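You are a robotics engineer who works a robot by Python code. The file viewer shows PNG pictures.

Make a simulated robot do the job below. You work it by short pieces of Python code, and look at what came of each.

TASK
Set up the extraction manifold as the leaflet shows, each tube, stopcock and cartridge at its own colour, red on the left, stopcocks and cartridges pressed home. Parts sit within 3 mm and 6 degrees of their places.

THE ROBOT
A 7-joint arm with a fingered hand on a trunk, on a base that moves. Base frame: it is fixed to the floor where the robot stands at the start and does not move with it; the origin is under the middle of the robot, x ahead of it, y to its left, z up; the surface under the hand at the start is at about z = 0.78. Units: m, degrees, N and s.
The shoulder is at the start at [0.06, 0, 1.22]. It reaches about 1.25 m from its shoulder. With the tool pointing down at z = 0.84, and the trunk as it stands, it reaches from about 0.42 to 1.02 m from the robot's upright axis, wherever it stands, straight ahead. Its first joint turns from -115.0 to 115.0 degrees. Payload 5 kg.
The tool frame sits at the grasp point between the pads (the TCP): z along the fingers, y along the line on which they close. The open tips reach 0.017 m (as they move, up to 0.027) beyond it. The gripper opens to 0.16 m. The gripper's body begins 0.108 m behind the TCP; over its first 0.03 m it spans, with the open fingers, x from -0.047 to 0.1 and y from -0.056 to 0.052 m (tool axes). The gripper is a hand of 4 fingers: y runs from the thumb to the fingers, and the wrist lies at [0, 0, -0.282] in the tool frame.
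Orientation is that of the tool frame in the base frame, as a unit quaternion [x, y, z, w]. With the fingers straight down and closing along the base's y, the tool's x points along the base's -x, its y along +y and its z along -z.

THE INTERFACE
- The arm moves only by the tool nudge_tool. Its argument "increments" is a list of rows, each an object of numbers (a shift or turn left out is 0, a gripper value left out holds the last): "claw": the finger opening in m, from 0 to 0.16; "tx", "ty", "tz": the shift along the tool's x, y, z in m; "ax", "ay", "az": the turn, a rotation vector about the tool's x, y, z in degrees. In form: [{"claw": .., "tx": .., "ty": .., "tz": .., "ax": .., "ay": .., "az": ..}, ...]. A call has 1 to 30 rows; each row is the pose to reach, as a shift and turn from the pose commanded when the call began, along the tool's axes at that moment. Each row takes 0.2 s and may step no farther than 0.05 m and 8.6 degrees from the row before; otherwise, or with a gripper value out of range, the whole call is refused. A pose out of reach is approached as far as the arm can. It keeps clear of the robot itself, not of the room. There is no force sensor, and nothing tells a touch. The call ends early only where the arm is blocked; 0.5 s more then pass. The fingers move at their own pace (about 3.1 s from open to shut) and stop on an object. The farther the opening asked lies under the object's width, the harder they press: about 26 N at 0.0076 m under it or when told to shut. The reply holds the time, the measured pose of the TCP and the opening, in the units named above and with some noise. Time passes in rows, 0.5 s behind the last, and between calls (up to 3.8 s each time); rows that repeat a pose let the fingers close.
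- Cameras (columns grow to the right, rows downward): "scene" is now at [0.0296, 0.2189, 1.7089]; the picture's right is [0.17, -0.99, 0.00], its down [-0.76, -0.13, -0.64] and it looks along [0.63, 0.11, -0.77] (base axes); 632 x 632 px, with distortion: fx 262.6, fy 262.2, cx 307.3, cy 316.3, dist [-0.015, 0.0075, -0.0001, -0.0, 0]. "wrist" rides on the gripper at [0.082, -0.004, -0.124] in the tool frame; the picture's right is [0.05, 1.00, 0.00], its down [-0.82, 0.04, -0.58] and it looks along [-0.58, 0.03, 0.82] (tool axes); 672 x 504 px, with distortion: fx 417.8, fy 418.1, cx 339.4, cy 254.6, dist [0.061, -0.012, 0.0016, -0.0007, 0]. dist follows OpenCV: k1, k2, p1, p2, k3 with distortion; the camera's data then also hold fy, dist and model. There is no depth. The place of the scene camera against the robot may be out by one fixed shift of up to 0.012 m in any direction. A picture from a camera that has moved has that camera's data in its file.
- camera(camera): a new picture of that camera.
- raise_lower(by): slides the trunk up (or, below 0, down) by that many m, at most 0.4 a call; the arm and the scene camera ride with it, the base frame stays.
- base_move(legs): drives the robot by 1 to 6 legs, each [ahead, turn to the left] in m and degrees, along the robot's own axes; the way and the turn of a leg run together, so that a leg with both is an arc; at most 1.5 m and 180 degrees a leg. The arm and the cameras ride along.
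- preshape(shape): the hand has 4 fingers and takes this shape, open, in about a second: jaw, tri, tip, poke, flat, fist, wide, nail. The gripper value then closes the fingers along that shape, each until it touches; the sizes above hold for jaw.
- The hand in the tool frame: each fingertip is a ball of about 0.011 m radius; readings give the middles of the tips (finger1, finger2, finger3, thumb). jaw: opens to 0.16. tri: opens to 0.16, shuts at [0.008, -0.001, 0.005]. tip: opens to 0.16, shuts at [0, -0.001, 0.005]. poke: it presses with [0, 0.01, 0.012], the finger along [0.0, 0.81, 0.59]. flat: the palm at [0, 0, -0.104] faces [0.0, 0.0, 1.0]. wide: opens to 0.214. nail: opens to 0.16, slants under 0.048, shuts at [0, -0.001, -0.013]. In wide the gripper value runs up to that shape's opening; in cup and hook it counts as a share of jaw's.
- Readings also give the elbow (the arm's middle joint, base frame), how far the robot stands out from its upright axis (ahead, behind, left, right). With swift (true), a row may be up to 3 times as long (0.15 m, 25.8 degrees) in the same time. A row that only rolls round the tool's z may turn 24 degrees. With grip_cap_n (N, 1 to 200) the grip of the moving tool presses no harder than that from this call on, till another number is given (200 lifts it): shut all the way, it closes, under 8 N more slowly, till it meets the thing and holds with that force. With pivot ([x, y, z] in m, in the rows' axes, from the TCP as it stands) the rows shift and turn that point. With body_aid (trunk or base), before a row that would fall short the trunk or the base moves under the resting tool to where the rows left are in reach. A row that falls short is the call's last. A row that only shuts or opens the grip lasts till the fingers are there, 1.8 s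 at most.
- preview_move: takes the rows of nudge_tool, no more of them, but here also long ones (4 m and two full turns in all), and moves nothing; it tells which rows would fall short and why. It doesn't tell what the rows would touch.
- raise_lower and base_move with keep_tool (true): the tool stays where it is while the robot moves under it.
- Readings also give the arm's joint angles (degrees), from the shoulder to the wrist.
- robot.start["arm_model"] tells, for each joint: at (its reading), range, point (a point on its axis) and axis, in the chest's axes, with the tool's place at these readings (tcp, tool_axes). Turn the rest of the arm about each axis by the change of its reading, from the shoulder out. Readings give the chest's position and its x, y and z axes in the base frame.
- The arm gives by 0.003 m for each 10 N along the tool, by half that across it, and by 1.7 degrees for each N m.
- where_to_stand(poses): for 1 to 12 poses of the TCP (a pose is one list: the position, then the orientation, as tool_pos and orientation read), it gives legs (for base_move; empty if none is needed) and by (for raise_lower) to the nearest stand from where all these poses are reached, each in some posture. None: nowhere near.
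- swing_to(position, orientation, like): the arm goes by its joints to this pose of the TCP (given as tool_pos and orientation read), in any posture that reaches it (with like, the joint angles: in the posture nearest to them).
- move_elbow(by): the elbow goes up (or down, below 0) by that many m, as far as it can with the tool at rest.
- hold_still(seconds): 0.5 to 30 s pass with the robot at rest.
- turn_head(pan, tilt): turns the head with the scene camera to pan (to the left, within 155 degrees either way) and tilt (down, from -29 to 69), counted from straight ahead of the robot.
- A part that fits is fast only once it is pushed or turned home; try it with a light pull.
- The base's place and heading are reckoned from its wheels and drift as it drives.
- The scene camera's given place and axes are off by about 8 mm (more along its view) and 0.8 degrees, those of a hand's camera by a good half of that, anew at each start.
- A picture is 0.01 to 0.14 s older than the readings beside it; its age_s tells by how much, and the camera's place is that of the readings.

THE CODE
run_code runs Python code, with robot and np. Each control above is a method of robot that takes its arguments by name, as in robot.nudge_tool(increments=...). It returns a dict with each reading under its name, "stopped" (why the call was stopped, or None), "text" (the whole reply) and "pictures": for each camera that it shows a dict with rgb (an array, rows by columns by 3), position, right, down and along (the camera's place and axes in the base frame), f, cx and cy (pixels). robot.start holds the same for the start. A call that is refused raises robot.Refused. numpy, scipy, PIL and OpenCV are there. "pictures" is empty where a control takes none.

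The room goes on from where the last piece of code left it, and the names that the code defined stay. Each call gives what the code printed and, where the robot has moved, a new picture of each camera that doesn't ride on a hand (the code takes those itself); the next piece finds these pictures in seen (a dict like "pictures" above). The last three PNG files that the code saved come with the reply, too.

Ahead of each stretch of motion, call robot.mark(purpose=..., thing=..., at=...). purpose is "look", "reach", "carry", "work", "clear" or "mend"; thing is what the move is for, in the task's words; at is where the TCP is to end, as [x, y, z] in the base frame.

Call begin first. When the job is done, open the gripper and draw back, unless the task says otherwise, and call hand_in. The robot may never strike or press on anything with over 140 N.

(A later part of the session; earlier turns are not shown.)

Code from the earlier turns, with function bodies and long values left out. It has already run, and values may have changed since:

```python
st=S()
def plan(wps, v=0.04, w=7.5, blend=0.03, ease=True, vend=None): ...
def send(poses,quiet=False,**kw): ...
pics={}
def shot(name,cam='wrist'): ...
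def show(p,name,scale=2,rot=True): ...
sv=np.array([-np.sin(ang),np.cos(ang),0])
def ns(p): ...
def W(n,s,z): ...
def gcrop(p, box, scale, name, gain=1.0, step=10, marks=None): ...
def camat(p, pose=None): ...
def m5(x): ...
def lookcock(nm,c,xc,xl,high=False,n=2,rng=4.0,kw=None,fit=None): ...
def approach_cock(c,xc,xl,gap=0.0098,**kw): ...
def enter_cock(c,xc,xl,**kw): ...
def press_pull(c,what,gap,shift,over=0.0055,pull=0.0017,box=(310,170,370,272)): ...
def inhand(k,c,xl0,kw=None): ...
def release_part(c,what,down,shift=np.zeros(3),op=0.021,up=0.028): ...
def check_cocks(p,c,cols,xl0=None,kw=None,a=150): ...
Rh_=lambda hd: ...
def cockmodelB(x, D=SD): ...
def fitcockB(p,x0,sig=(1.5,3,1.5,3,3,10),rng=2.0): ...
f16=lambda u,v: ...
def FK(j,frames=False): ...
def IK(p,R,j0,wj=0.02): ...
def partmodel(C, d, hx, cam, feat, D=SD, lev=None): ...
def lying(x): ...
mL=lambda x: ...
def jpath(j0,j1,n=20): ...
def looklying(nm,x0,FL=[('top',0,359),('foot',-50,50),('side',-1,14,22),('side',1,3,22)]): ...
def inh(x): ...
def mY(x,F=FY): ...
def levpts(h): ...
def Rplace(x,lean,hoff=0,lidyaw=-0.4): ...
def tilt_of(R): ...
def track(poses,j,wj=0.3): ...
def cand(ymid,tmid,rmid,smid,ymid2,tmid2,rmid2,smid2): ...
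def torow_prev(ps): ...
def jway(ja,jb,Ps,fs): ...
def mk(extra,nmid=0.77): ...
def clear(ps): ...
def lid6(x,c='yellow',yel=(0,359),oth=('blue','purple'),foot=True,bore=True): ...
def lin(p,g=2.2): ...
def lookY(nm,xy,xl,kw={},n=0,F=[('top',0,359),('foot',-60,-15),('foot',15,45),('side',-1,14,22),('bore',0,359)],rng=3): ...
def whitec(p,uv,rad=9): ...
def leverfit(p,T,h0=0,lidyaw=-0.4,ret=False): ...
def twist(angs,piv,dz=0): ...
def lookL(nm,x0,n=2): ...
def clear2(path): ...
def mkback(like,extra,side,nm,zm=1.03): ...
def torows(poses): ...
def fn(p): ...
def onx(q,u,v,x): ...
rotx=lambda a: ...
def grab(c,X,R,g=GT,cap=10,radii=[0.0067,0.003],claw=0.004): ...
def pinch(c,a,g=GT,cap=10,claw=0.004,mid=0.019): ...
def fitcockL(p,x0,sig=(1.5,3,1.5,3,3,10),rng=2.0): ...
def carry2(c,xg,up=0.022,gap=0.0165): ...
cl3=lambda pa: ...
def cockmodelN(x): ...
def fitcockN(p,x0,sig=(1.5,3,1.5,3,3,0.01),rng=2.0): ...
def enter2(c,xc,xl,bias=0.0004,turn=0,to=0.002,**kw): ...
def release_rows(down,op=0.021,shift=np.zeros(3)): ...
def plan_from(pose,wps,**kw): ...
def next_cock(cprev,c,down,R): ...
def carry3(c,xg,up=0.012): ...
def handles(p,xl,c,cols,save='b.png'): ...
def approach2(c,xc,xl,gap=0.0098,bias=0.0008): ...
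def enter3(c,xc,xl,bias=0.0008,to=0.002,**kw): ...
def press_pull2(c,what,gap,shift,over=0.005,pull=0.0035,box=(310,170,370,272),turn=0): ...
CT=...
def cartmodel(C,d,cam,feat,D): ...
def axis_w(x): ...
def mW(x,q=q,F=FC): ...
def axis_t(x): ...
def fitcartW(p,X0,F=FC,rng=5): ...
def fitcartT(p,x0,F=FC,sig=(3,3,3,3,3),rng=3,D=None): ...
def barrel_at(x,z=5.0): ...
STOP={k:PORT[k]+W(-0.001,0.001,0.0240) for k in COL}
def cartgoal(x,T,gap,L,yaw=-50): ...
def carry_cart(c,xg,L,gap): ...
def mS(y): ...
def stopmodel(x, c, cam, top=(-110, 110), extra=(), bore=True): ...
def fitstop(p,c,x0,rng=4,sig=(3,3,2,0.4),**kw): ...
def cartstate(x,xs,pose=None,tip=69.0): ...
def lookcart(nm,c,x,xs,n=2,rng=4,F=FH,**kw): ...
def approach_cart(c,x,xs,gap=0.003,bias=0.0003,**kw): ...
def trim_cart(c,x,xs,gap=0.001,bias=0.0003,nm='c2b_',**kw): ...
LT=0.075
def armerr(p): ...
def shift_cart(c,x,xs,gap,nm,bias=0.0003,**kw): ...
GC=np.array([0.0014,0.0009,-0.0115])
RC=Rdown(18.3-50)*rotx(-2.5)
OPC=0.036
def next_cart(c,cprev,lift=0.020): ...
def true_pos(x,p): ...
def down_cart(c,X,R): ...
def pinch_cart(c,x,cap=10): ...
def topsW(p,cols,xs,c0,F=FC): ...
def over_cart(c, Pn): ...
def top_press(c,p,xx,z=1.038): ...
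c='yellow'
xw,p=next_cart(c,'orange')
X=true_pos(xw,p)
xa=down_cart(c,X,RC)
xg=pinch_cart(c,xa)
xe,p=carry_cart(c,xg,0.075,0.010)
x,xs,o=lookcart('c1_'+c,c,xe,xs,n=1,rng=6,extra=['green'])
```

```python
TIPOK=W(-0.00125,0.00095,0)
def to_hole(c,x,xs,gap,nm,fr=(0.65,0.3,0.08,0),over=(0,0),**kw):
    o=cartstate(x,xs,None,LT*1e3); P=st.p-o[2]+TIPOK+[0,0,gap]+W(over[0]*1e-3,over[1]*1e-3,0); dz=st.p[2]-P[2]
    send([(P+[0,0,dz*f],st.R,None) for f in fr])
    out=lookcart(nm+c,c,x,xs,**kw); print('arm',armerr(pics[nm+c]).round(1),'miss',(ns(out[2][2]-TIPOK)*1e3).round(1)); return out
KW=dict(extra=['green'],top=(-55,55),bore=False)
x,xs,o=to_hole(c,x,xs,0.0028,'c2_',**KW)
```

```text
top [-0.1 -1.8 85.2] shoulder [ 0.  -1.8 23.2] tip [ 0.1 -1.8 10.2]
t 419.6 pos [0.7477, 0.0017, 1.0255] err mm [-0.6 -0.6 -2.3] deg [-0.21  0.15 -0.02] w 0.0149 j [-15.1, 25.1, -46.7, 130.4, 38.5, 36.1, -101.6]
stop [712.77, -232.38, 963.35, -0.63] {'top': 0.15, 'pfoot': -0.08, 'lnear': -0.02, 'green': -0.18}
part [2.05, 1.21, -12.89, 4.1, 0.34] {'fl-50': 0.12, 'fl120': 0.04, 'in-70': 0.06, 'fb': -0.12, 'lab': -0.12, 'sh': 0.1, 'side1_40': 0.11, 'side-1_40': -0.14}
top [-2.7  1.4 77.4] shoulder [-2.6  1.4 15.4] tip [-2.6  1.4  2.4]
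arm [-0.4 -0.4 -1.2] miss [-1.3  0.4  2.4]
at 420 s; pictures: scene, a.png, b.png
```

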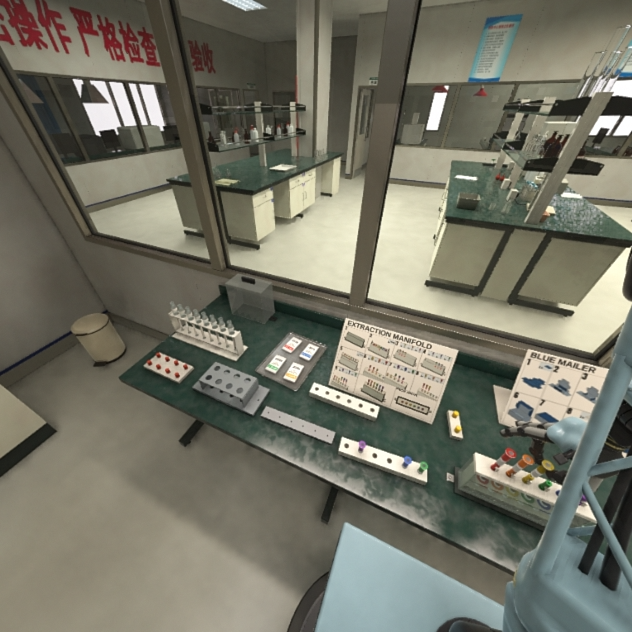

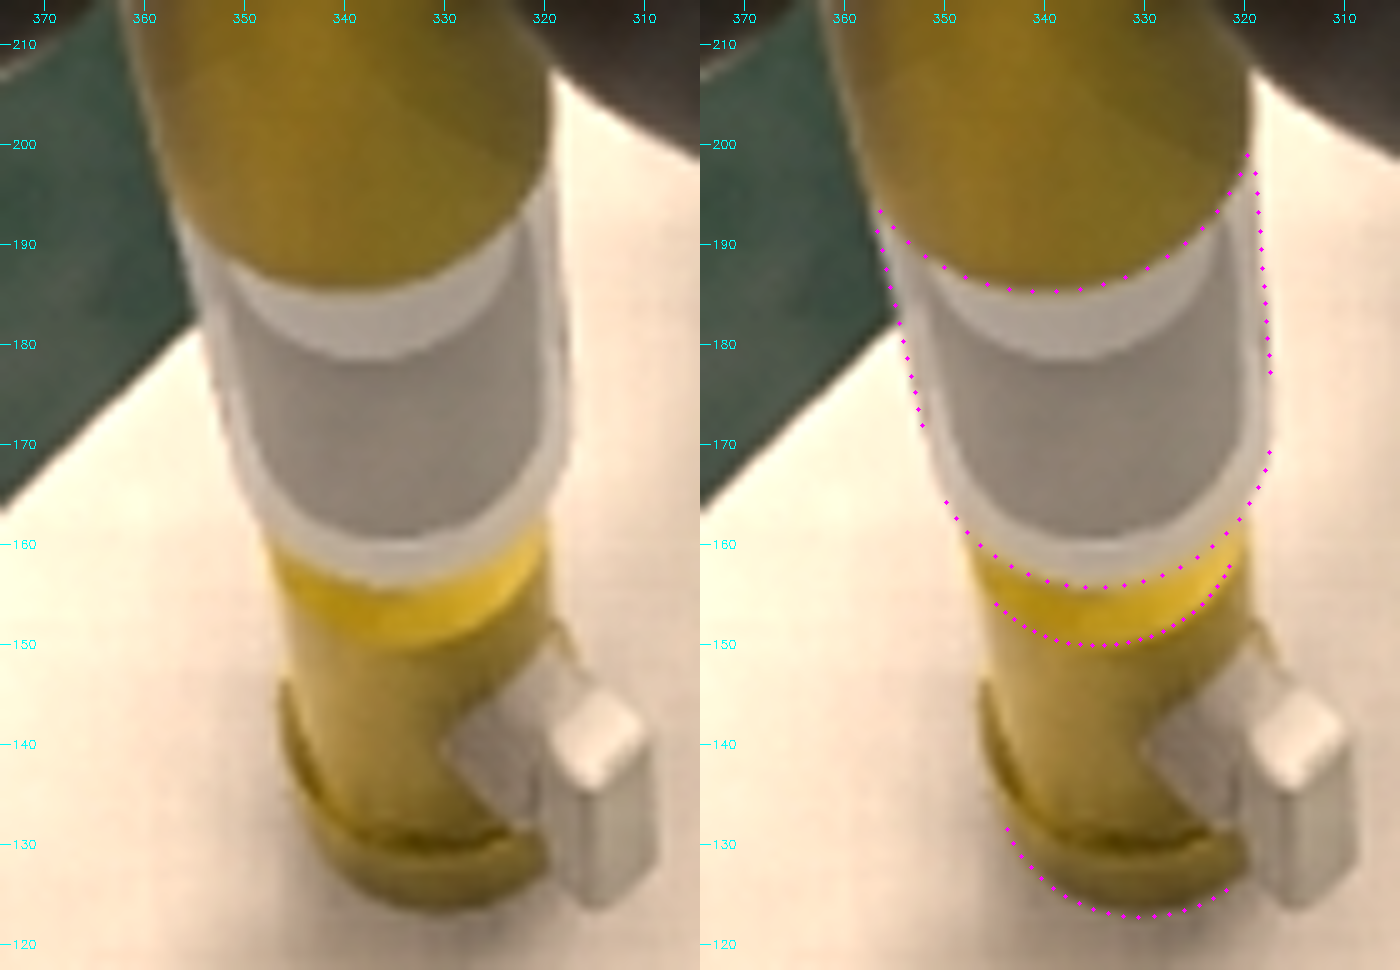

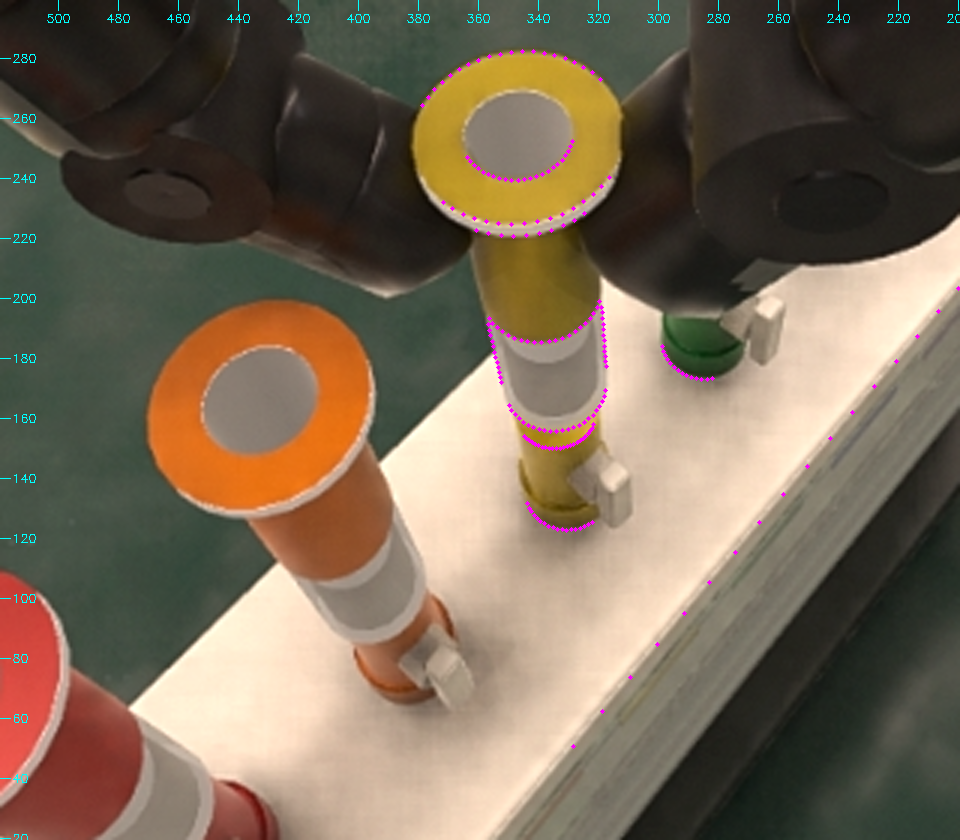

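```python
x,xs,o=to_hole(c,x,xs,0.0012,'c3_',fr=(0,),**KW)
```

```text
top [-2.7  1.4 77.4] shoulder [-2.6  1.4 15.4] tip [-2.6  1.4  2.4]
t 420.0 pos [0.7489, 0.0003, 1.0273] err mm [-0.8 -2.   0.7] deg [-0.21  0.15 -0.02] w 0.0149 j [-14.9, 25.4, -46.5, 130.2, 38.6, 36.1, -101.7]
stop [712.57, -232.5, 963.28, -0.62] {'top': 0.14, 'pfoot': -0.0, 'lnear': -0.01, 'green': -0.06}
part [2.04, 1.21, -12.89, 4.11, 0.35] {'fl-50': 0.13, 'fl120': 0.02, 'in-70': 0.04, 'fb': -0.12, 'lab': -0.11, 'sh': 0.08, 'side1_40': 0.1, 'side-1_40': -0.1}
top [-1.2  1.1 76.3] shoulder [-1.1  1.1 14.3] tip [-1.1  1.1  1.3]
arm [-0.3 -0.2 -1.2] miss [0.2 0.1 1.3]
at 420 s; pictures: scene, a.png, b.png
```

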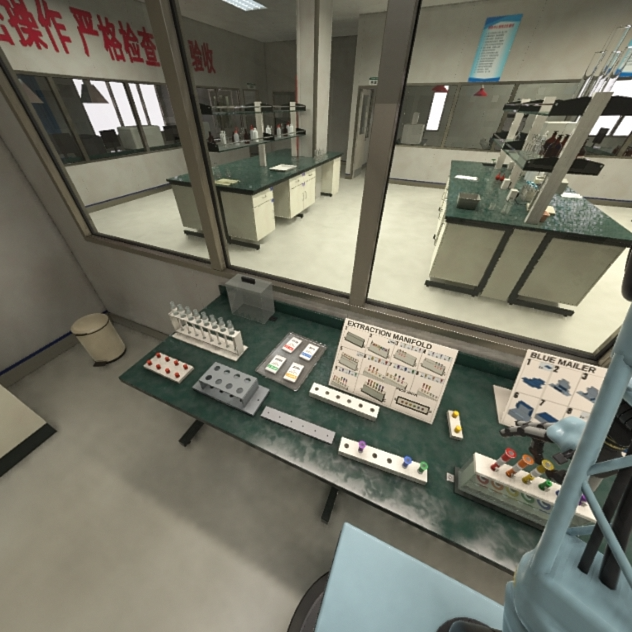

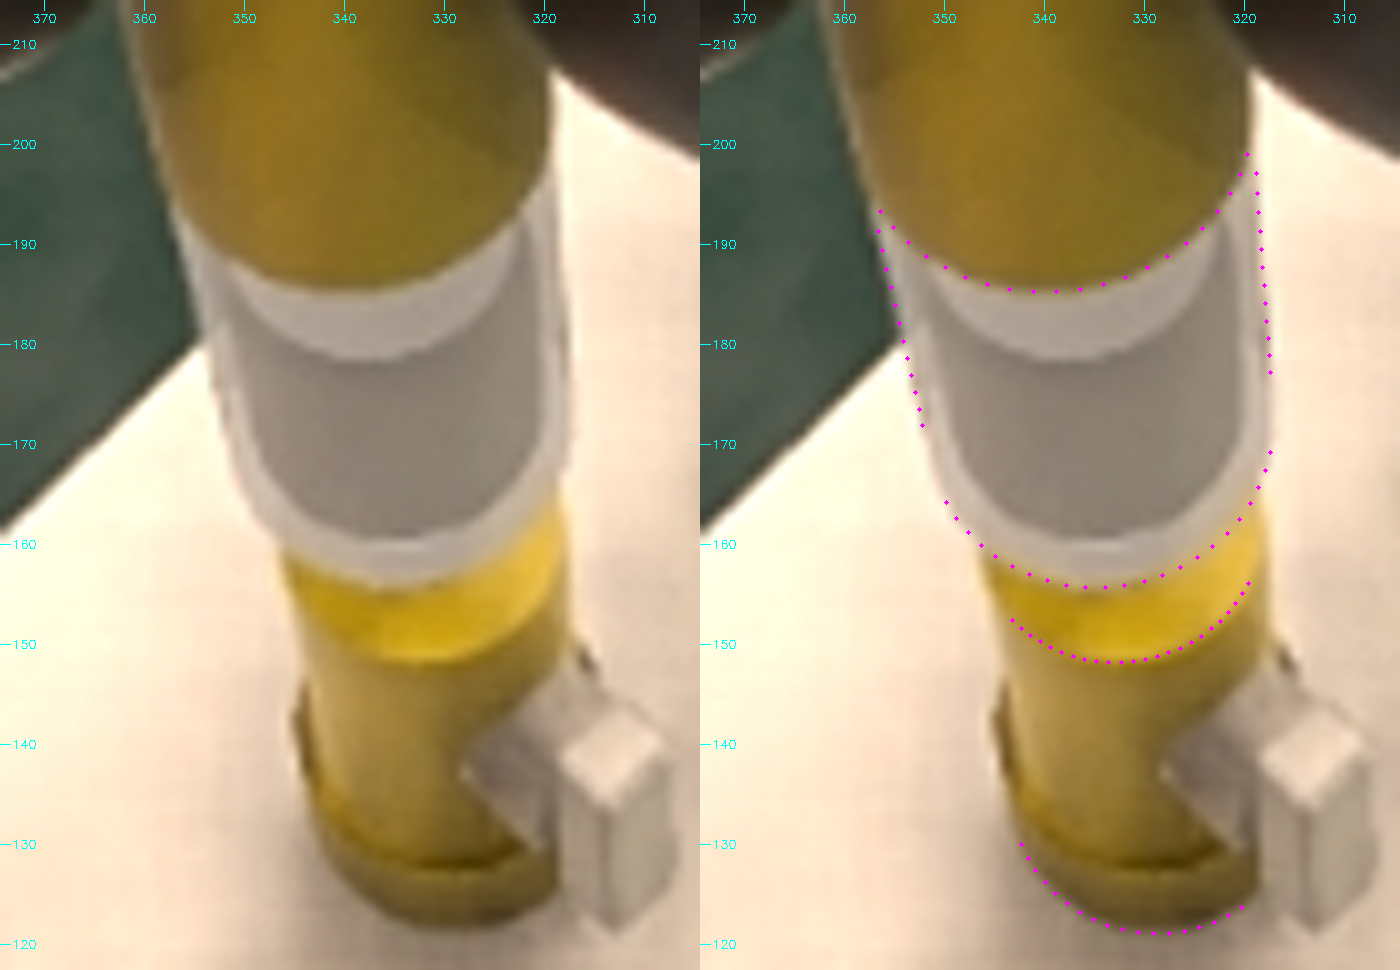

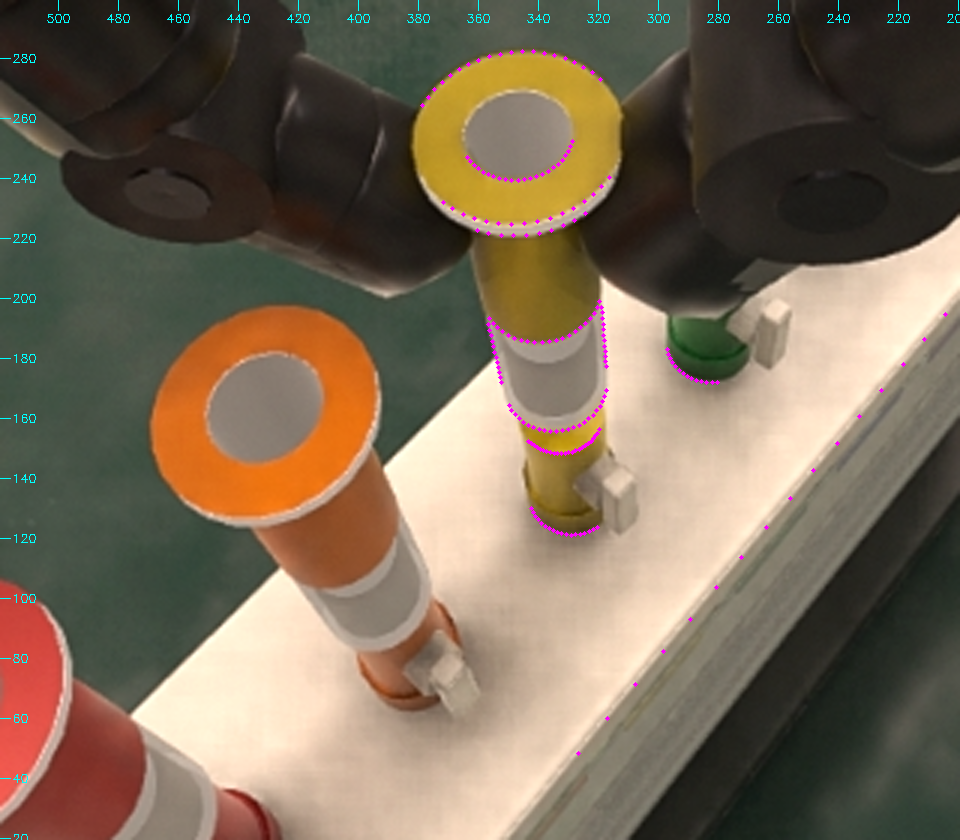

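```python
def push_in(c,x,xs,o,extra,prev):
    P0=st.p.copy(); D=(o[0][2]*1e3-67.6)+5.2
    robot.mark(purpose='work',thing=c+' cartridge',at=list(P0-[0,0,D*1e-3]))
    send([(P0-[0,0,D*f*1e-3],st.R,None) for f in (0.18,0.41,0.64,0.85,1)])
    x,xs,o=lookcart('c5_'+c,c,x+np.r_[0,0,-1.5,0,0],xs+np.r_[0,0,-2.5,0],extra=extra,top=None,bore=False)
    print('arm',armerr(pics['c5_'+c]).round(1)); topsW(pics['c5_'+c],[prev,c],xs,c)
    return P0,D,x,xs,o
P0,D,x,xs,o=push_in(c,x,xs,o,['green'],'orange')
```

```text
t 421.3 pos [0.749, 0.0013, 1.0167] err mm [-0.7 -1.   3.9] deg [-0.14  0.01  0.12] w 0.0154 j [-13.4, 26.3, -44.8, 130.5, 40.2, 35.0, -103.2]
stop [712.21, -231.83, 960.65, -0.71] {'pfoot': 0.0, 'lnear': 0.01, 'green': 0.02}
part [1.8, 1.79, -15.06, 4.55, 1.01] {'fl-50': 0.13, 'fl120': 0.02, 'in-70': 0.04, 'fb': -0.02, 'lab': -0.2, 'sh': 0.1, 'side1_40': 0.13, 'side-1_40': -0.11}
top [-0.4  0.5 67.2] shoulder [-1.1  0.7  5.2] tip [-1.2  0.8 -7.8]
arm [ 0.2 -1.   3.1]
orange [-0.2  -0.19 67.55  0.28  0.62] {'fl0': 0.08, 'in-70': 0.14, 'fb': -0.13, 'lab': 0.04, 'side1_20': 0.22, 'side-1_20': -0.27} [0.05 0.02 0.09 0.05 0.05]
yellow [-0.46  0.56 67.34  0.37  0.69] {'fl0': 0.06, 'in-70': 0.01, 'fb': -0.03, 'lab': 0.01, 'side1_20': 0.16, 'side-1_20': 0.21} [0.06 0.05 0.1  0.06 0.06]
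at 421 s; pictures: scene, a.png, b.png
```

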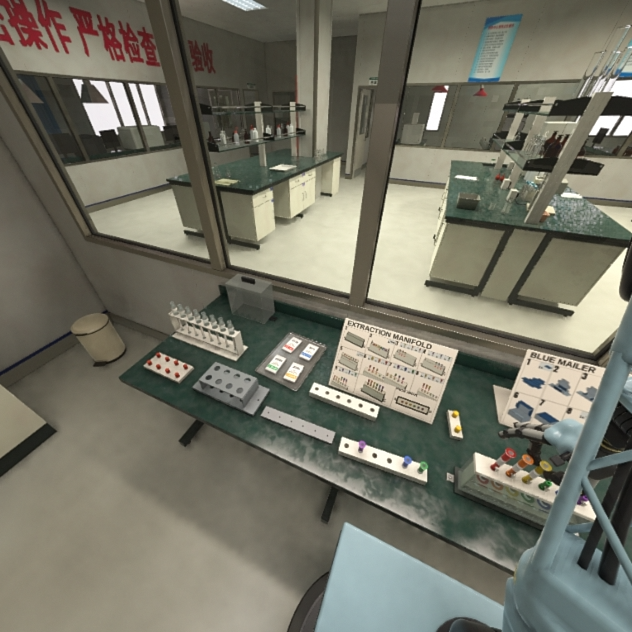

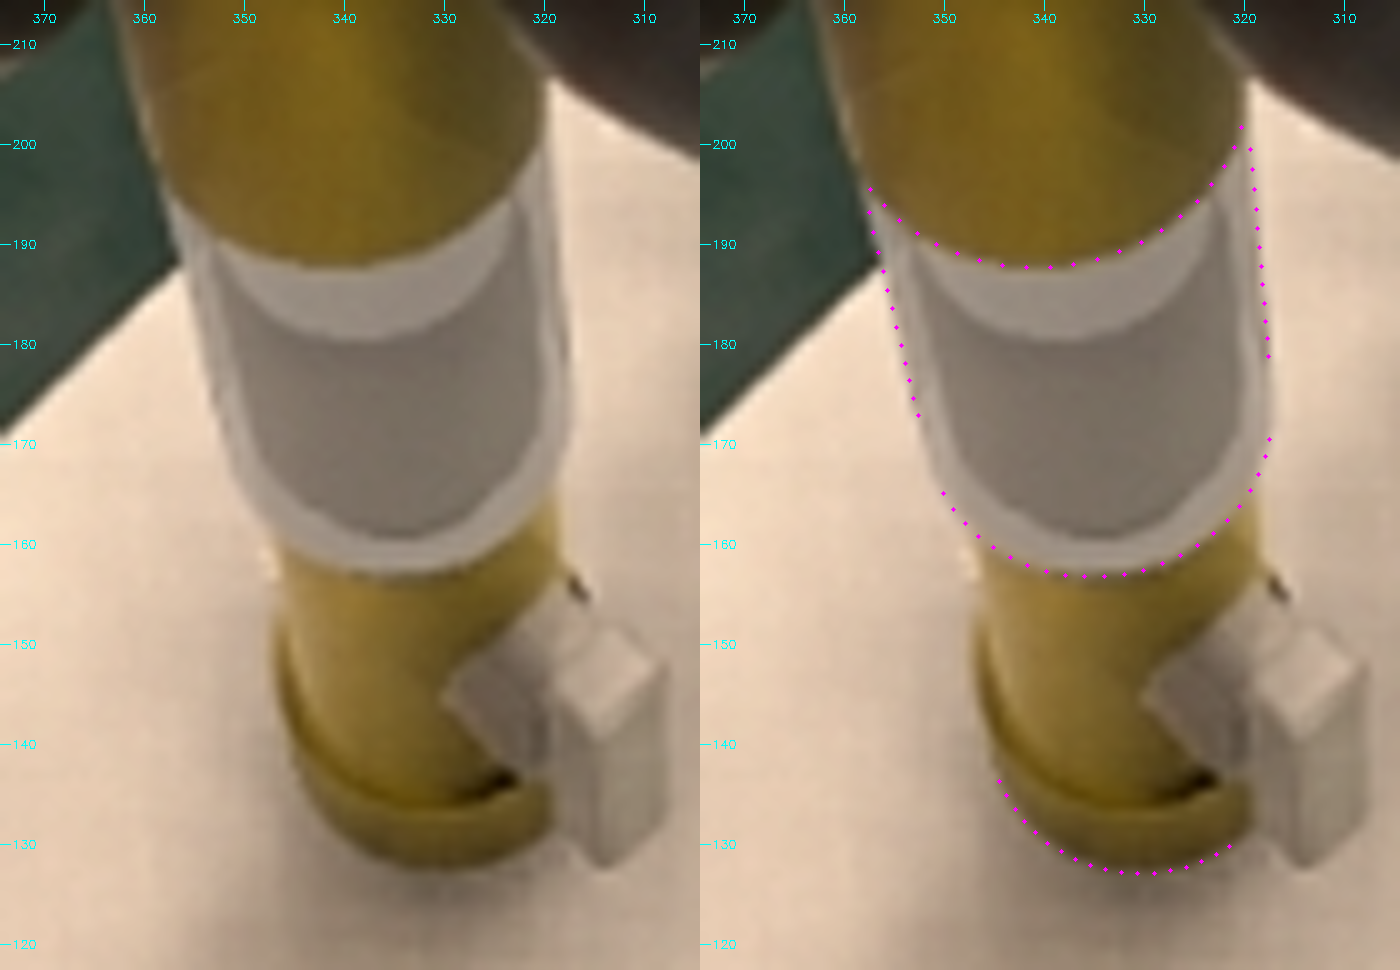

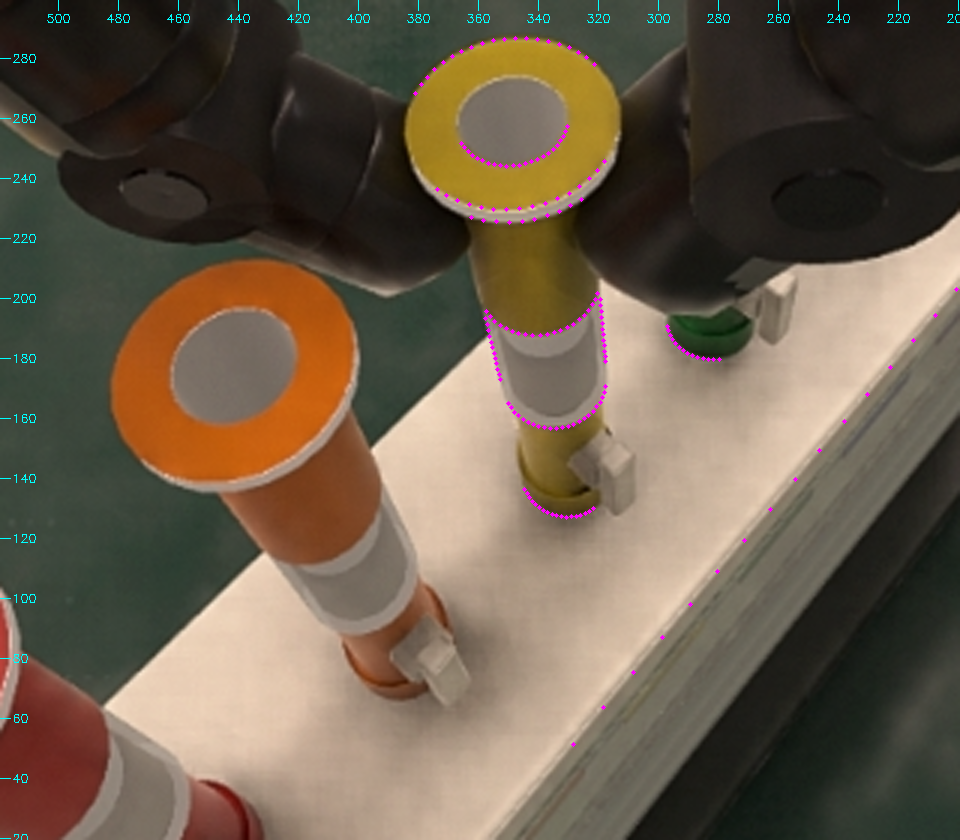

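```python
def pull_cart(c,x,xs,extra,prev,up=8.6):
    Pd=st.p.copy()
    send([(Pd+[0,0,d*1e-3],st.R,None) for d in (2.2,5.6,up)])
    x,xs,o=lookcart('c6_'+c,c,x+np.r_[0,0,1.8,0,0],xs+np.r_[0,0,5.5,0],extra=extra,top=None,bore=False)
    print('arm',armerr(pics['c6_'+c]).round(1)); topsW(pics['c6_'+c],[prev,c],xs,c)
    return Pd+[0,0,0.005],x,xs,o
Pn,x,xs,o=pull_cart(c,x,xs,['green'],'orange')
```

```text
t 422.3 pos [0.7484, 0.0017, 1.0192] err mm [-1.3 -0.6 -2.2] deg [-0.33  0.18  0.12] w 0.0143 j [-13.9, 25.9, -45.2, 130.4, 39.4, 35.3, -102.2]
stop [712.02, -232.47, 966.44, -0.72] {'pfoot': 0.01, 'lnear': 0.01, 'green': 0.02}
part [2.03, 1.37, -12.53, 4.87, 0.52] {'fl-50': 0.14, 'fl120': 0.04, 'in-70': 0.04, 'fb': -0.09, 'lab': -0.17, 'sh': 0.12, 'side1_40': 0.19, 'side-1_40': -0.19}
top [-0.5  1.2 67.5] shoulder [-1.1  0.7  5.5] tip [-1.3  0.7 -7.5]
arm [-0.3 -0.  -4.2]
orange [-0.19 -0.36 67.7   0.35  0.59] {'fl0': 0.05, 'in-70': 0.14, 'fb': -0.07, 'lab': 0.07, 'side1_20': 0.25, 'side-1_20': -0.29} [0.05 0.02 0.09 0.06 0.05]
yellow [-0.51  1.16 67.47 -0.19  0.57] {'fl0': 0.02, 'in-70': 0.03, 'fb': -0.11, 'lab': -0.0, 'side1_20': 0.14, 'side-1_20': 0.11} [0.06 0.05 0.11 0.06 0.06]
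at 422 s; pictures: scene, a.png, b.png
```

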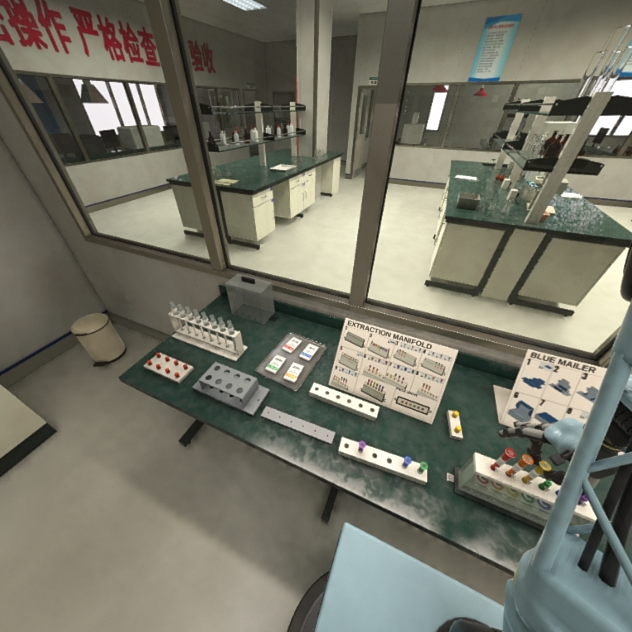

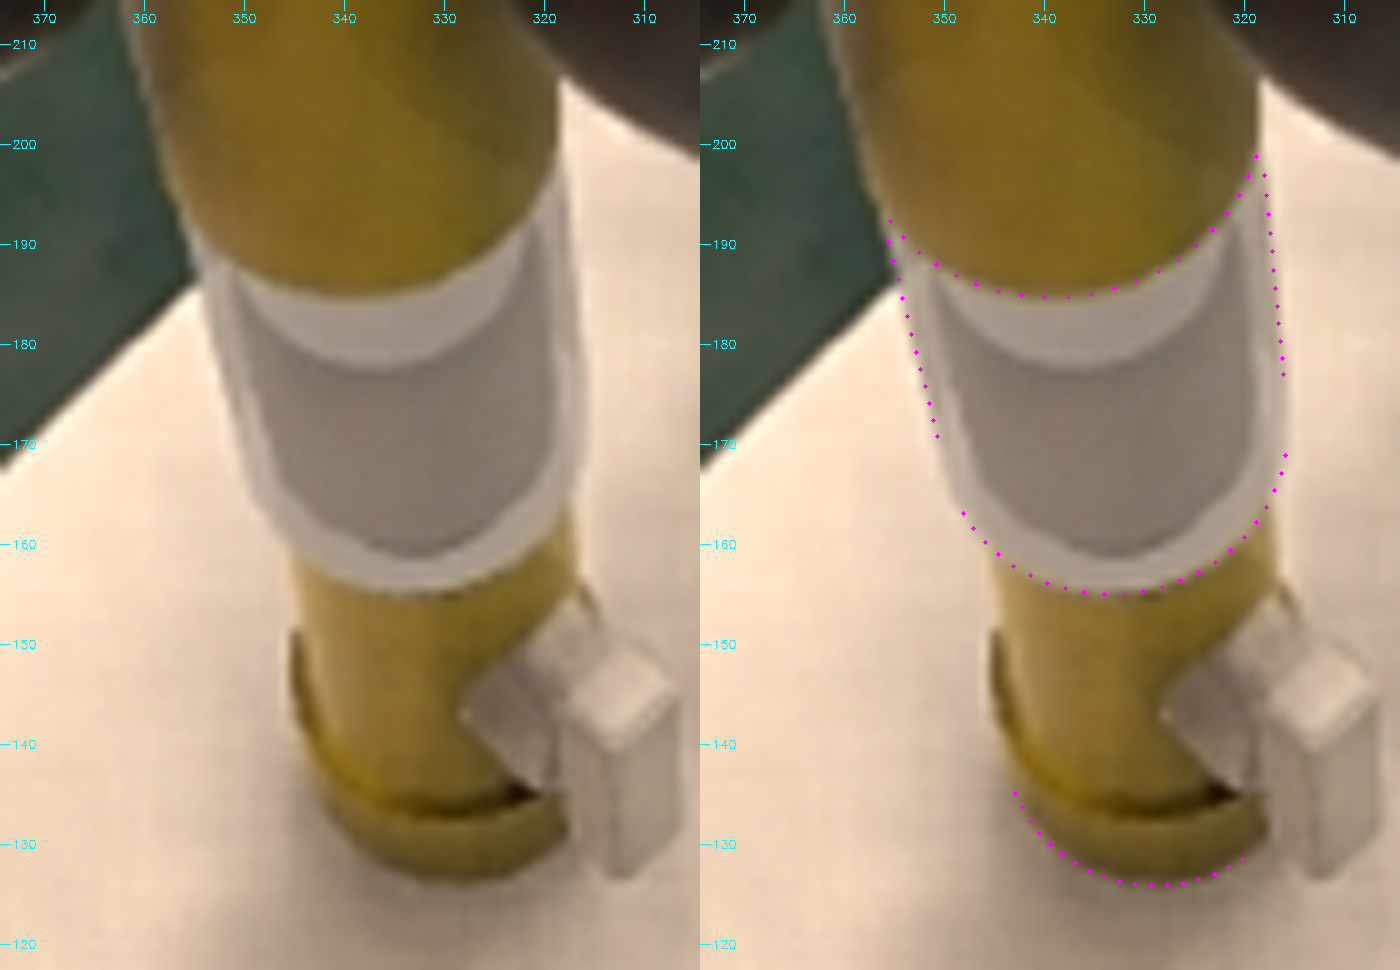

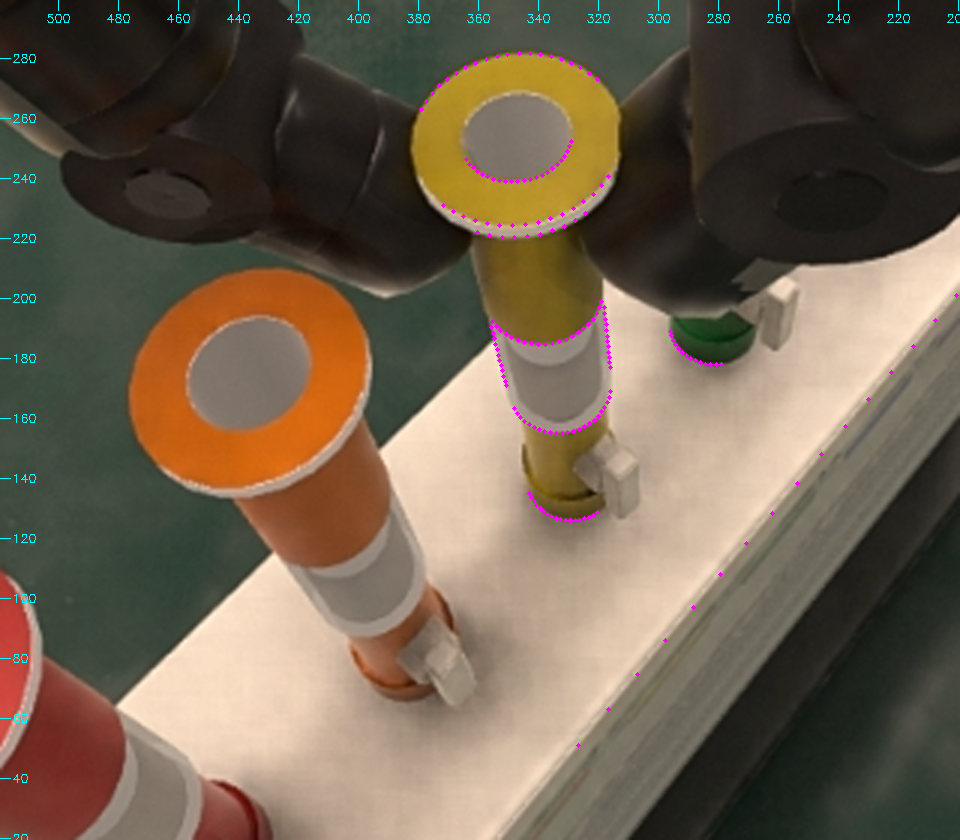

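```python
def finish_cart(c,Pn,xs,extra,prev,z=1.0372):
    p=over_cart(c,Pn)
    X0=W(xs[0]*1e-3+0.0005,xs[1]*1e-3+0.0015,1.0315)
    xx,inf,uv,sd=fitcartW(p,X0,F=[('fl',-60,60),('fb',-30,30),('lab',-60,60)],rng=4); print(xx.round(2).tolist(),inf)
    C=camat(p)['position']; T=W(*(xx[:3]*1e-3)); T=C+(T-C)*(1.0318-C[2])/(T[2]-C[2]); xx[:3]=ns(T)*1e3
    print('in tool',(st.R.inv().apply(T-st.p)*1e3).round(1),'arm',armerr(p).round(1))
    gcrop(p,(200,20,520,300),3,'a.png',1.1,step=20,marks=uv)
    assert max(abs(v) for v in inf.values() if v is not None)<0.4
    p=top_press(c,p,xx,z)
    xs2,inf,uvs,sd=fitstop(p,c,np.r_[xs[:2],958,xs[3]],rng=5,extra=extra,top=None,bore=False); print(xs2.round(2).tolist(),inf)
    gcrop(p,(200,20,520,300),3,'b.png',1.1,step=20,marks=uvs); return xs2
print(Pn,st.p)
xs2=finish_cart(c,Pn,xs,['green'],'orange')
```

```text
[0.74970738 0.00229231 1.01775455] [0.74970738 0.00229231 1.02135455]
t 426.6 pos [0.7481, 0.0021, 1.0534] err mm [-1.6 -0.2 -1.1] deg [-0.33  0.18  0.12] w 0.0002 j [-17.8, 22.7, -49.6, 129.5, 34.3, 38.6, -97.7]
[[0.0298, 0.1201, -0.0113], [0.0, 0.0083, 0.0064], [-0.0298, 0.1171, -0.0077], [0.0007, -0.0104, 0.0038]]
[708.31, -228.09, 1041.94, -1.01, -0.35] {'fl-60': 0.02, 'fb': -0.05, 'lab': -0.01}
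in tool [ 1.2 -0.5 22.7] arm [-0.8 -0.6 -1.2]
shift [ 0.   0.6 -0. ]
t 428.1 pos [0.7479, 0.0008, 1.0427] err mm [-1.6 -2.   5.5] deg [-0.33  0.18  0.12] w 0.0002 j [-16.9, 23.9, -48.8, 129.7, 36.0, 37.8, -99.3]
[[0.0293, 0.0958, 0.0038], [0.0, 0.0083, 0.0064], [-0.0302, 0.0954, 0.0043], [0.0, -0.0084, 0.0018]]
arm [-2.3 -1.6  6. ]
[714.18, -230.17, 956.65, -0.72] {'pfoot': -0.0, 'lnear': 0.0, 'green': 0.01}
at 428 s; pictures: scene, a.png, b.png
```

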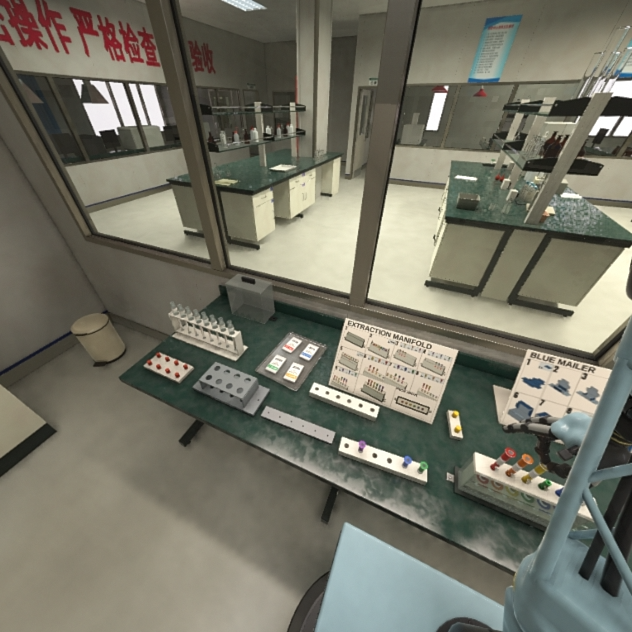

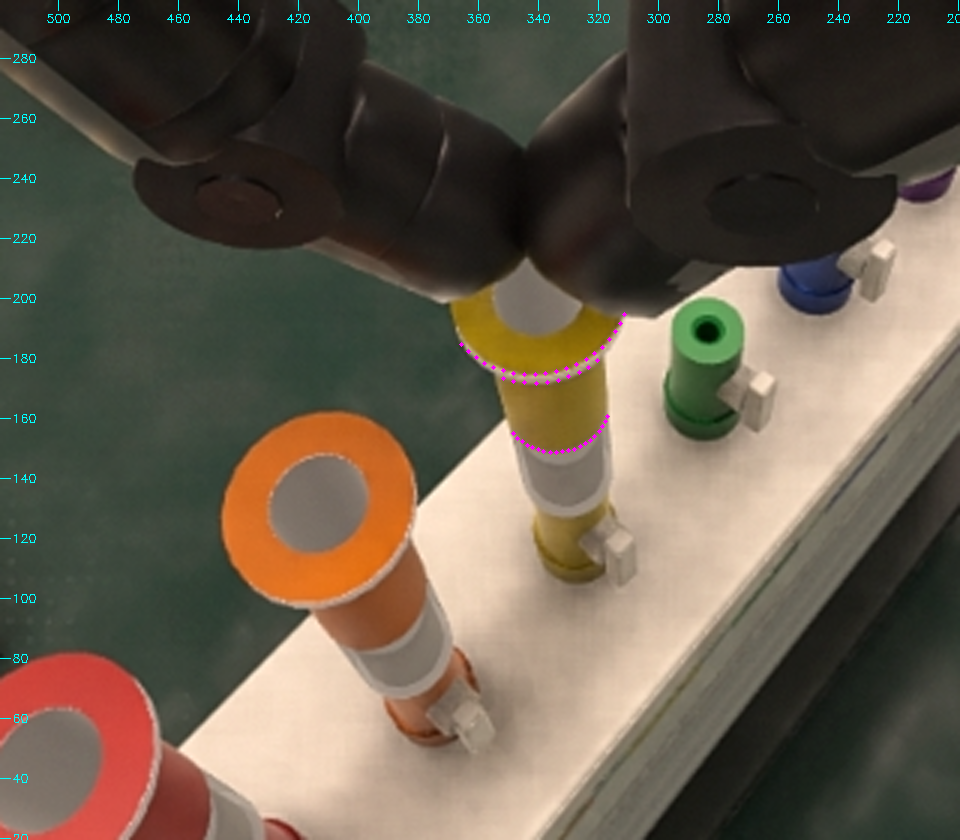

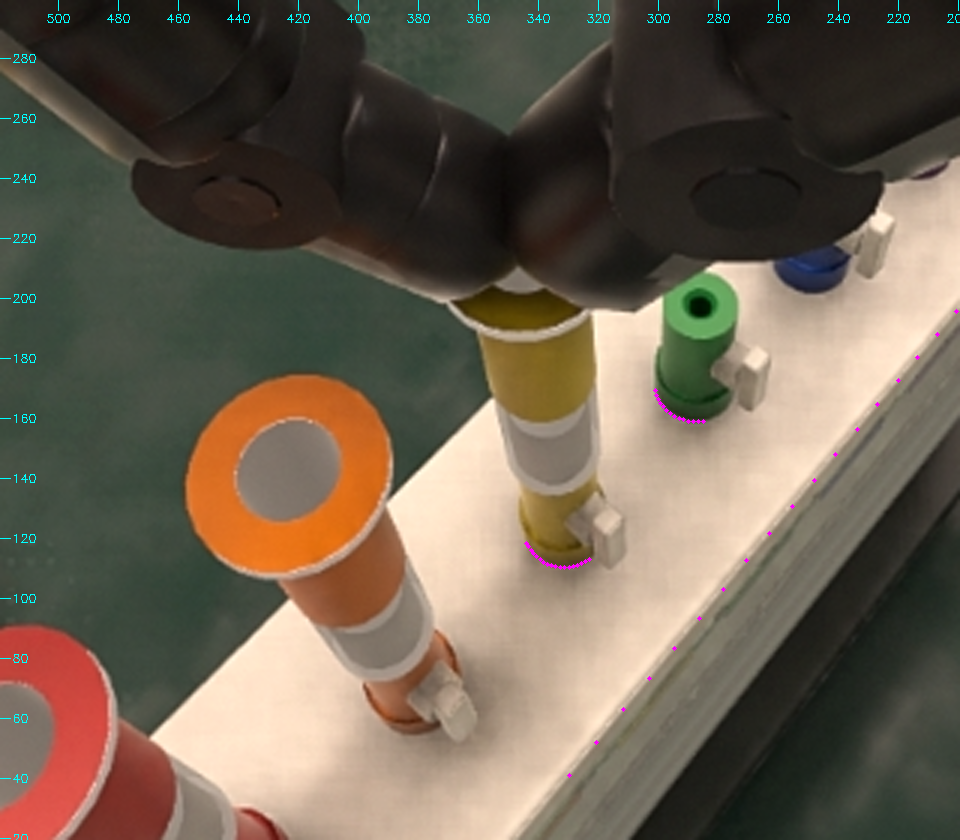

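```python
c='green'
tgt=CT[c]+[0,0,0.001]-RC.apply(GC); p0=st.p.copy(); s0=p0@sv; zt=1.060
wps=[(p0*[1,1,0]+[0,0,zt-0.004],st.R,0.004,0.02),(W(0.70,s0+0.04,zt+0.004),RC,0.02),(W(0.69,-0.10,zt+0.002),RC,OPC),(tgt+W(0.002,-0.035,0.09),RC,OPC),(tgt+[0,0,0.034],RC,OPC,0.03)]
ps=plan(wps,v=0.046,blend=0.025)
for q in ps: print((ns(q[0])*1e3).round(0),round(q[2],3))
print(torow_prev(ps+[(tgt,RC,OPC)]))
print('x',ns(RC.apply([1,0,0])).round(2),'y',ns(RC.apply([0,1,0])).round(2))
```

```text
[ 712. -233. 1047.] 0.002
[ 706. -212. 1060.] 0.012
[ 698. -171. 1064.] 0.024
[ 693. -129. 1063.] 0.031
[ 690.  -94. 1050.] 0.036
[ 688.  -72. 1015.] 0.036
[686. -50. 978.] 0.036
[685. -29. 944.] 0.036
[684. -14. 918.] 0.036
[683.   1. 895.] 0.036
[683.   8. 884.] 0.036
every row is in reach
x [-0.64  0.77  0.  ] y [0.77 0.64 0.04]
at 428 s; pictures: scene
```

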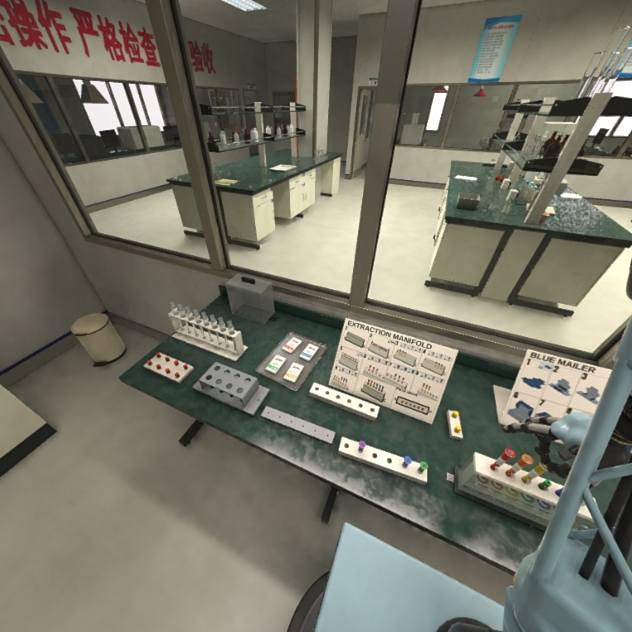

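```python
def next_cart(c,cprev,lift=0.020):
    tgt=CT[c]+[0,0,0.001]-RC.apply(GC); p0=st.p.copy(); s0=p0@sv
    robot.mark(purpose='reach',thing=c+' cartridge',at=list(tgt))
    zt=max(p0[2]+lift,1.061)
    wps=[(p0*[1,1,0]+[0,0,zt-0.003],st.R,0.004,0.014),(W(0.70,s0+0.04,zt+0.005),RC,0.02),(W(0.69,-0.10,zt+0.002),RC,OPC),(tgt+W(0.002,-0.035,0.09),RC,OPC),(tgt+[0,0,0.034],RC,OPC,0.03)]
    ps=plan(wps,v=0.046,blend=0.025); t=torow_prev(ps); print(len(ps),t,[(ns(q[0])*1e3).round(0).tolist() for q in ps[:3]]); assert t.startswith('every')
    send(ps); shot('hc_'+c); p=shot('hc_'+c)
    x,inf,uv,sd=fitcartW(p,CT[c]+[0,0,0.001],rng=6); print(x.round(2).tolist(),inf,'arm',armerr(p).round(1)); gcrop(p,(270,125,410,250),8,'a.png',1.2,marks=uv); show(p,'b.png',2,True)
    return x,p
xw,p=next_cart(c,'yellow')
X=true_pos(xw,p); print((ns(X)*1e3).round(1))
```

```text
11 every row is in reach [[712.0, -233.0, 1045.0], [711.0, -227.0, 1058.0], [700.0, -189.0, 1065.0]]
t 430.8 pos [0.6463, 0.2219, 0.8848] err mm [0.4 0.2 0.3] deg [-0.14 -0.08  0.01] w 0.0348 j [-17.2, 32.8, -12.6, 140.0, 54.6, 9.9, -88.1]
[677.96, 8.46, 859.84, 0.44, 0.42] {'fl0': 0.02, 'in-70': -0.02, 'fb': -0.03, 'lab': 0.04, 'side1_20': 0.07, 'side-1_20': -0.09} arm [ 0.7 -1.2  2.7]
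[679.    7.4 862.3]
at 431 s; pictures: scene, a.png, b.png
```

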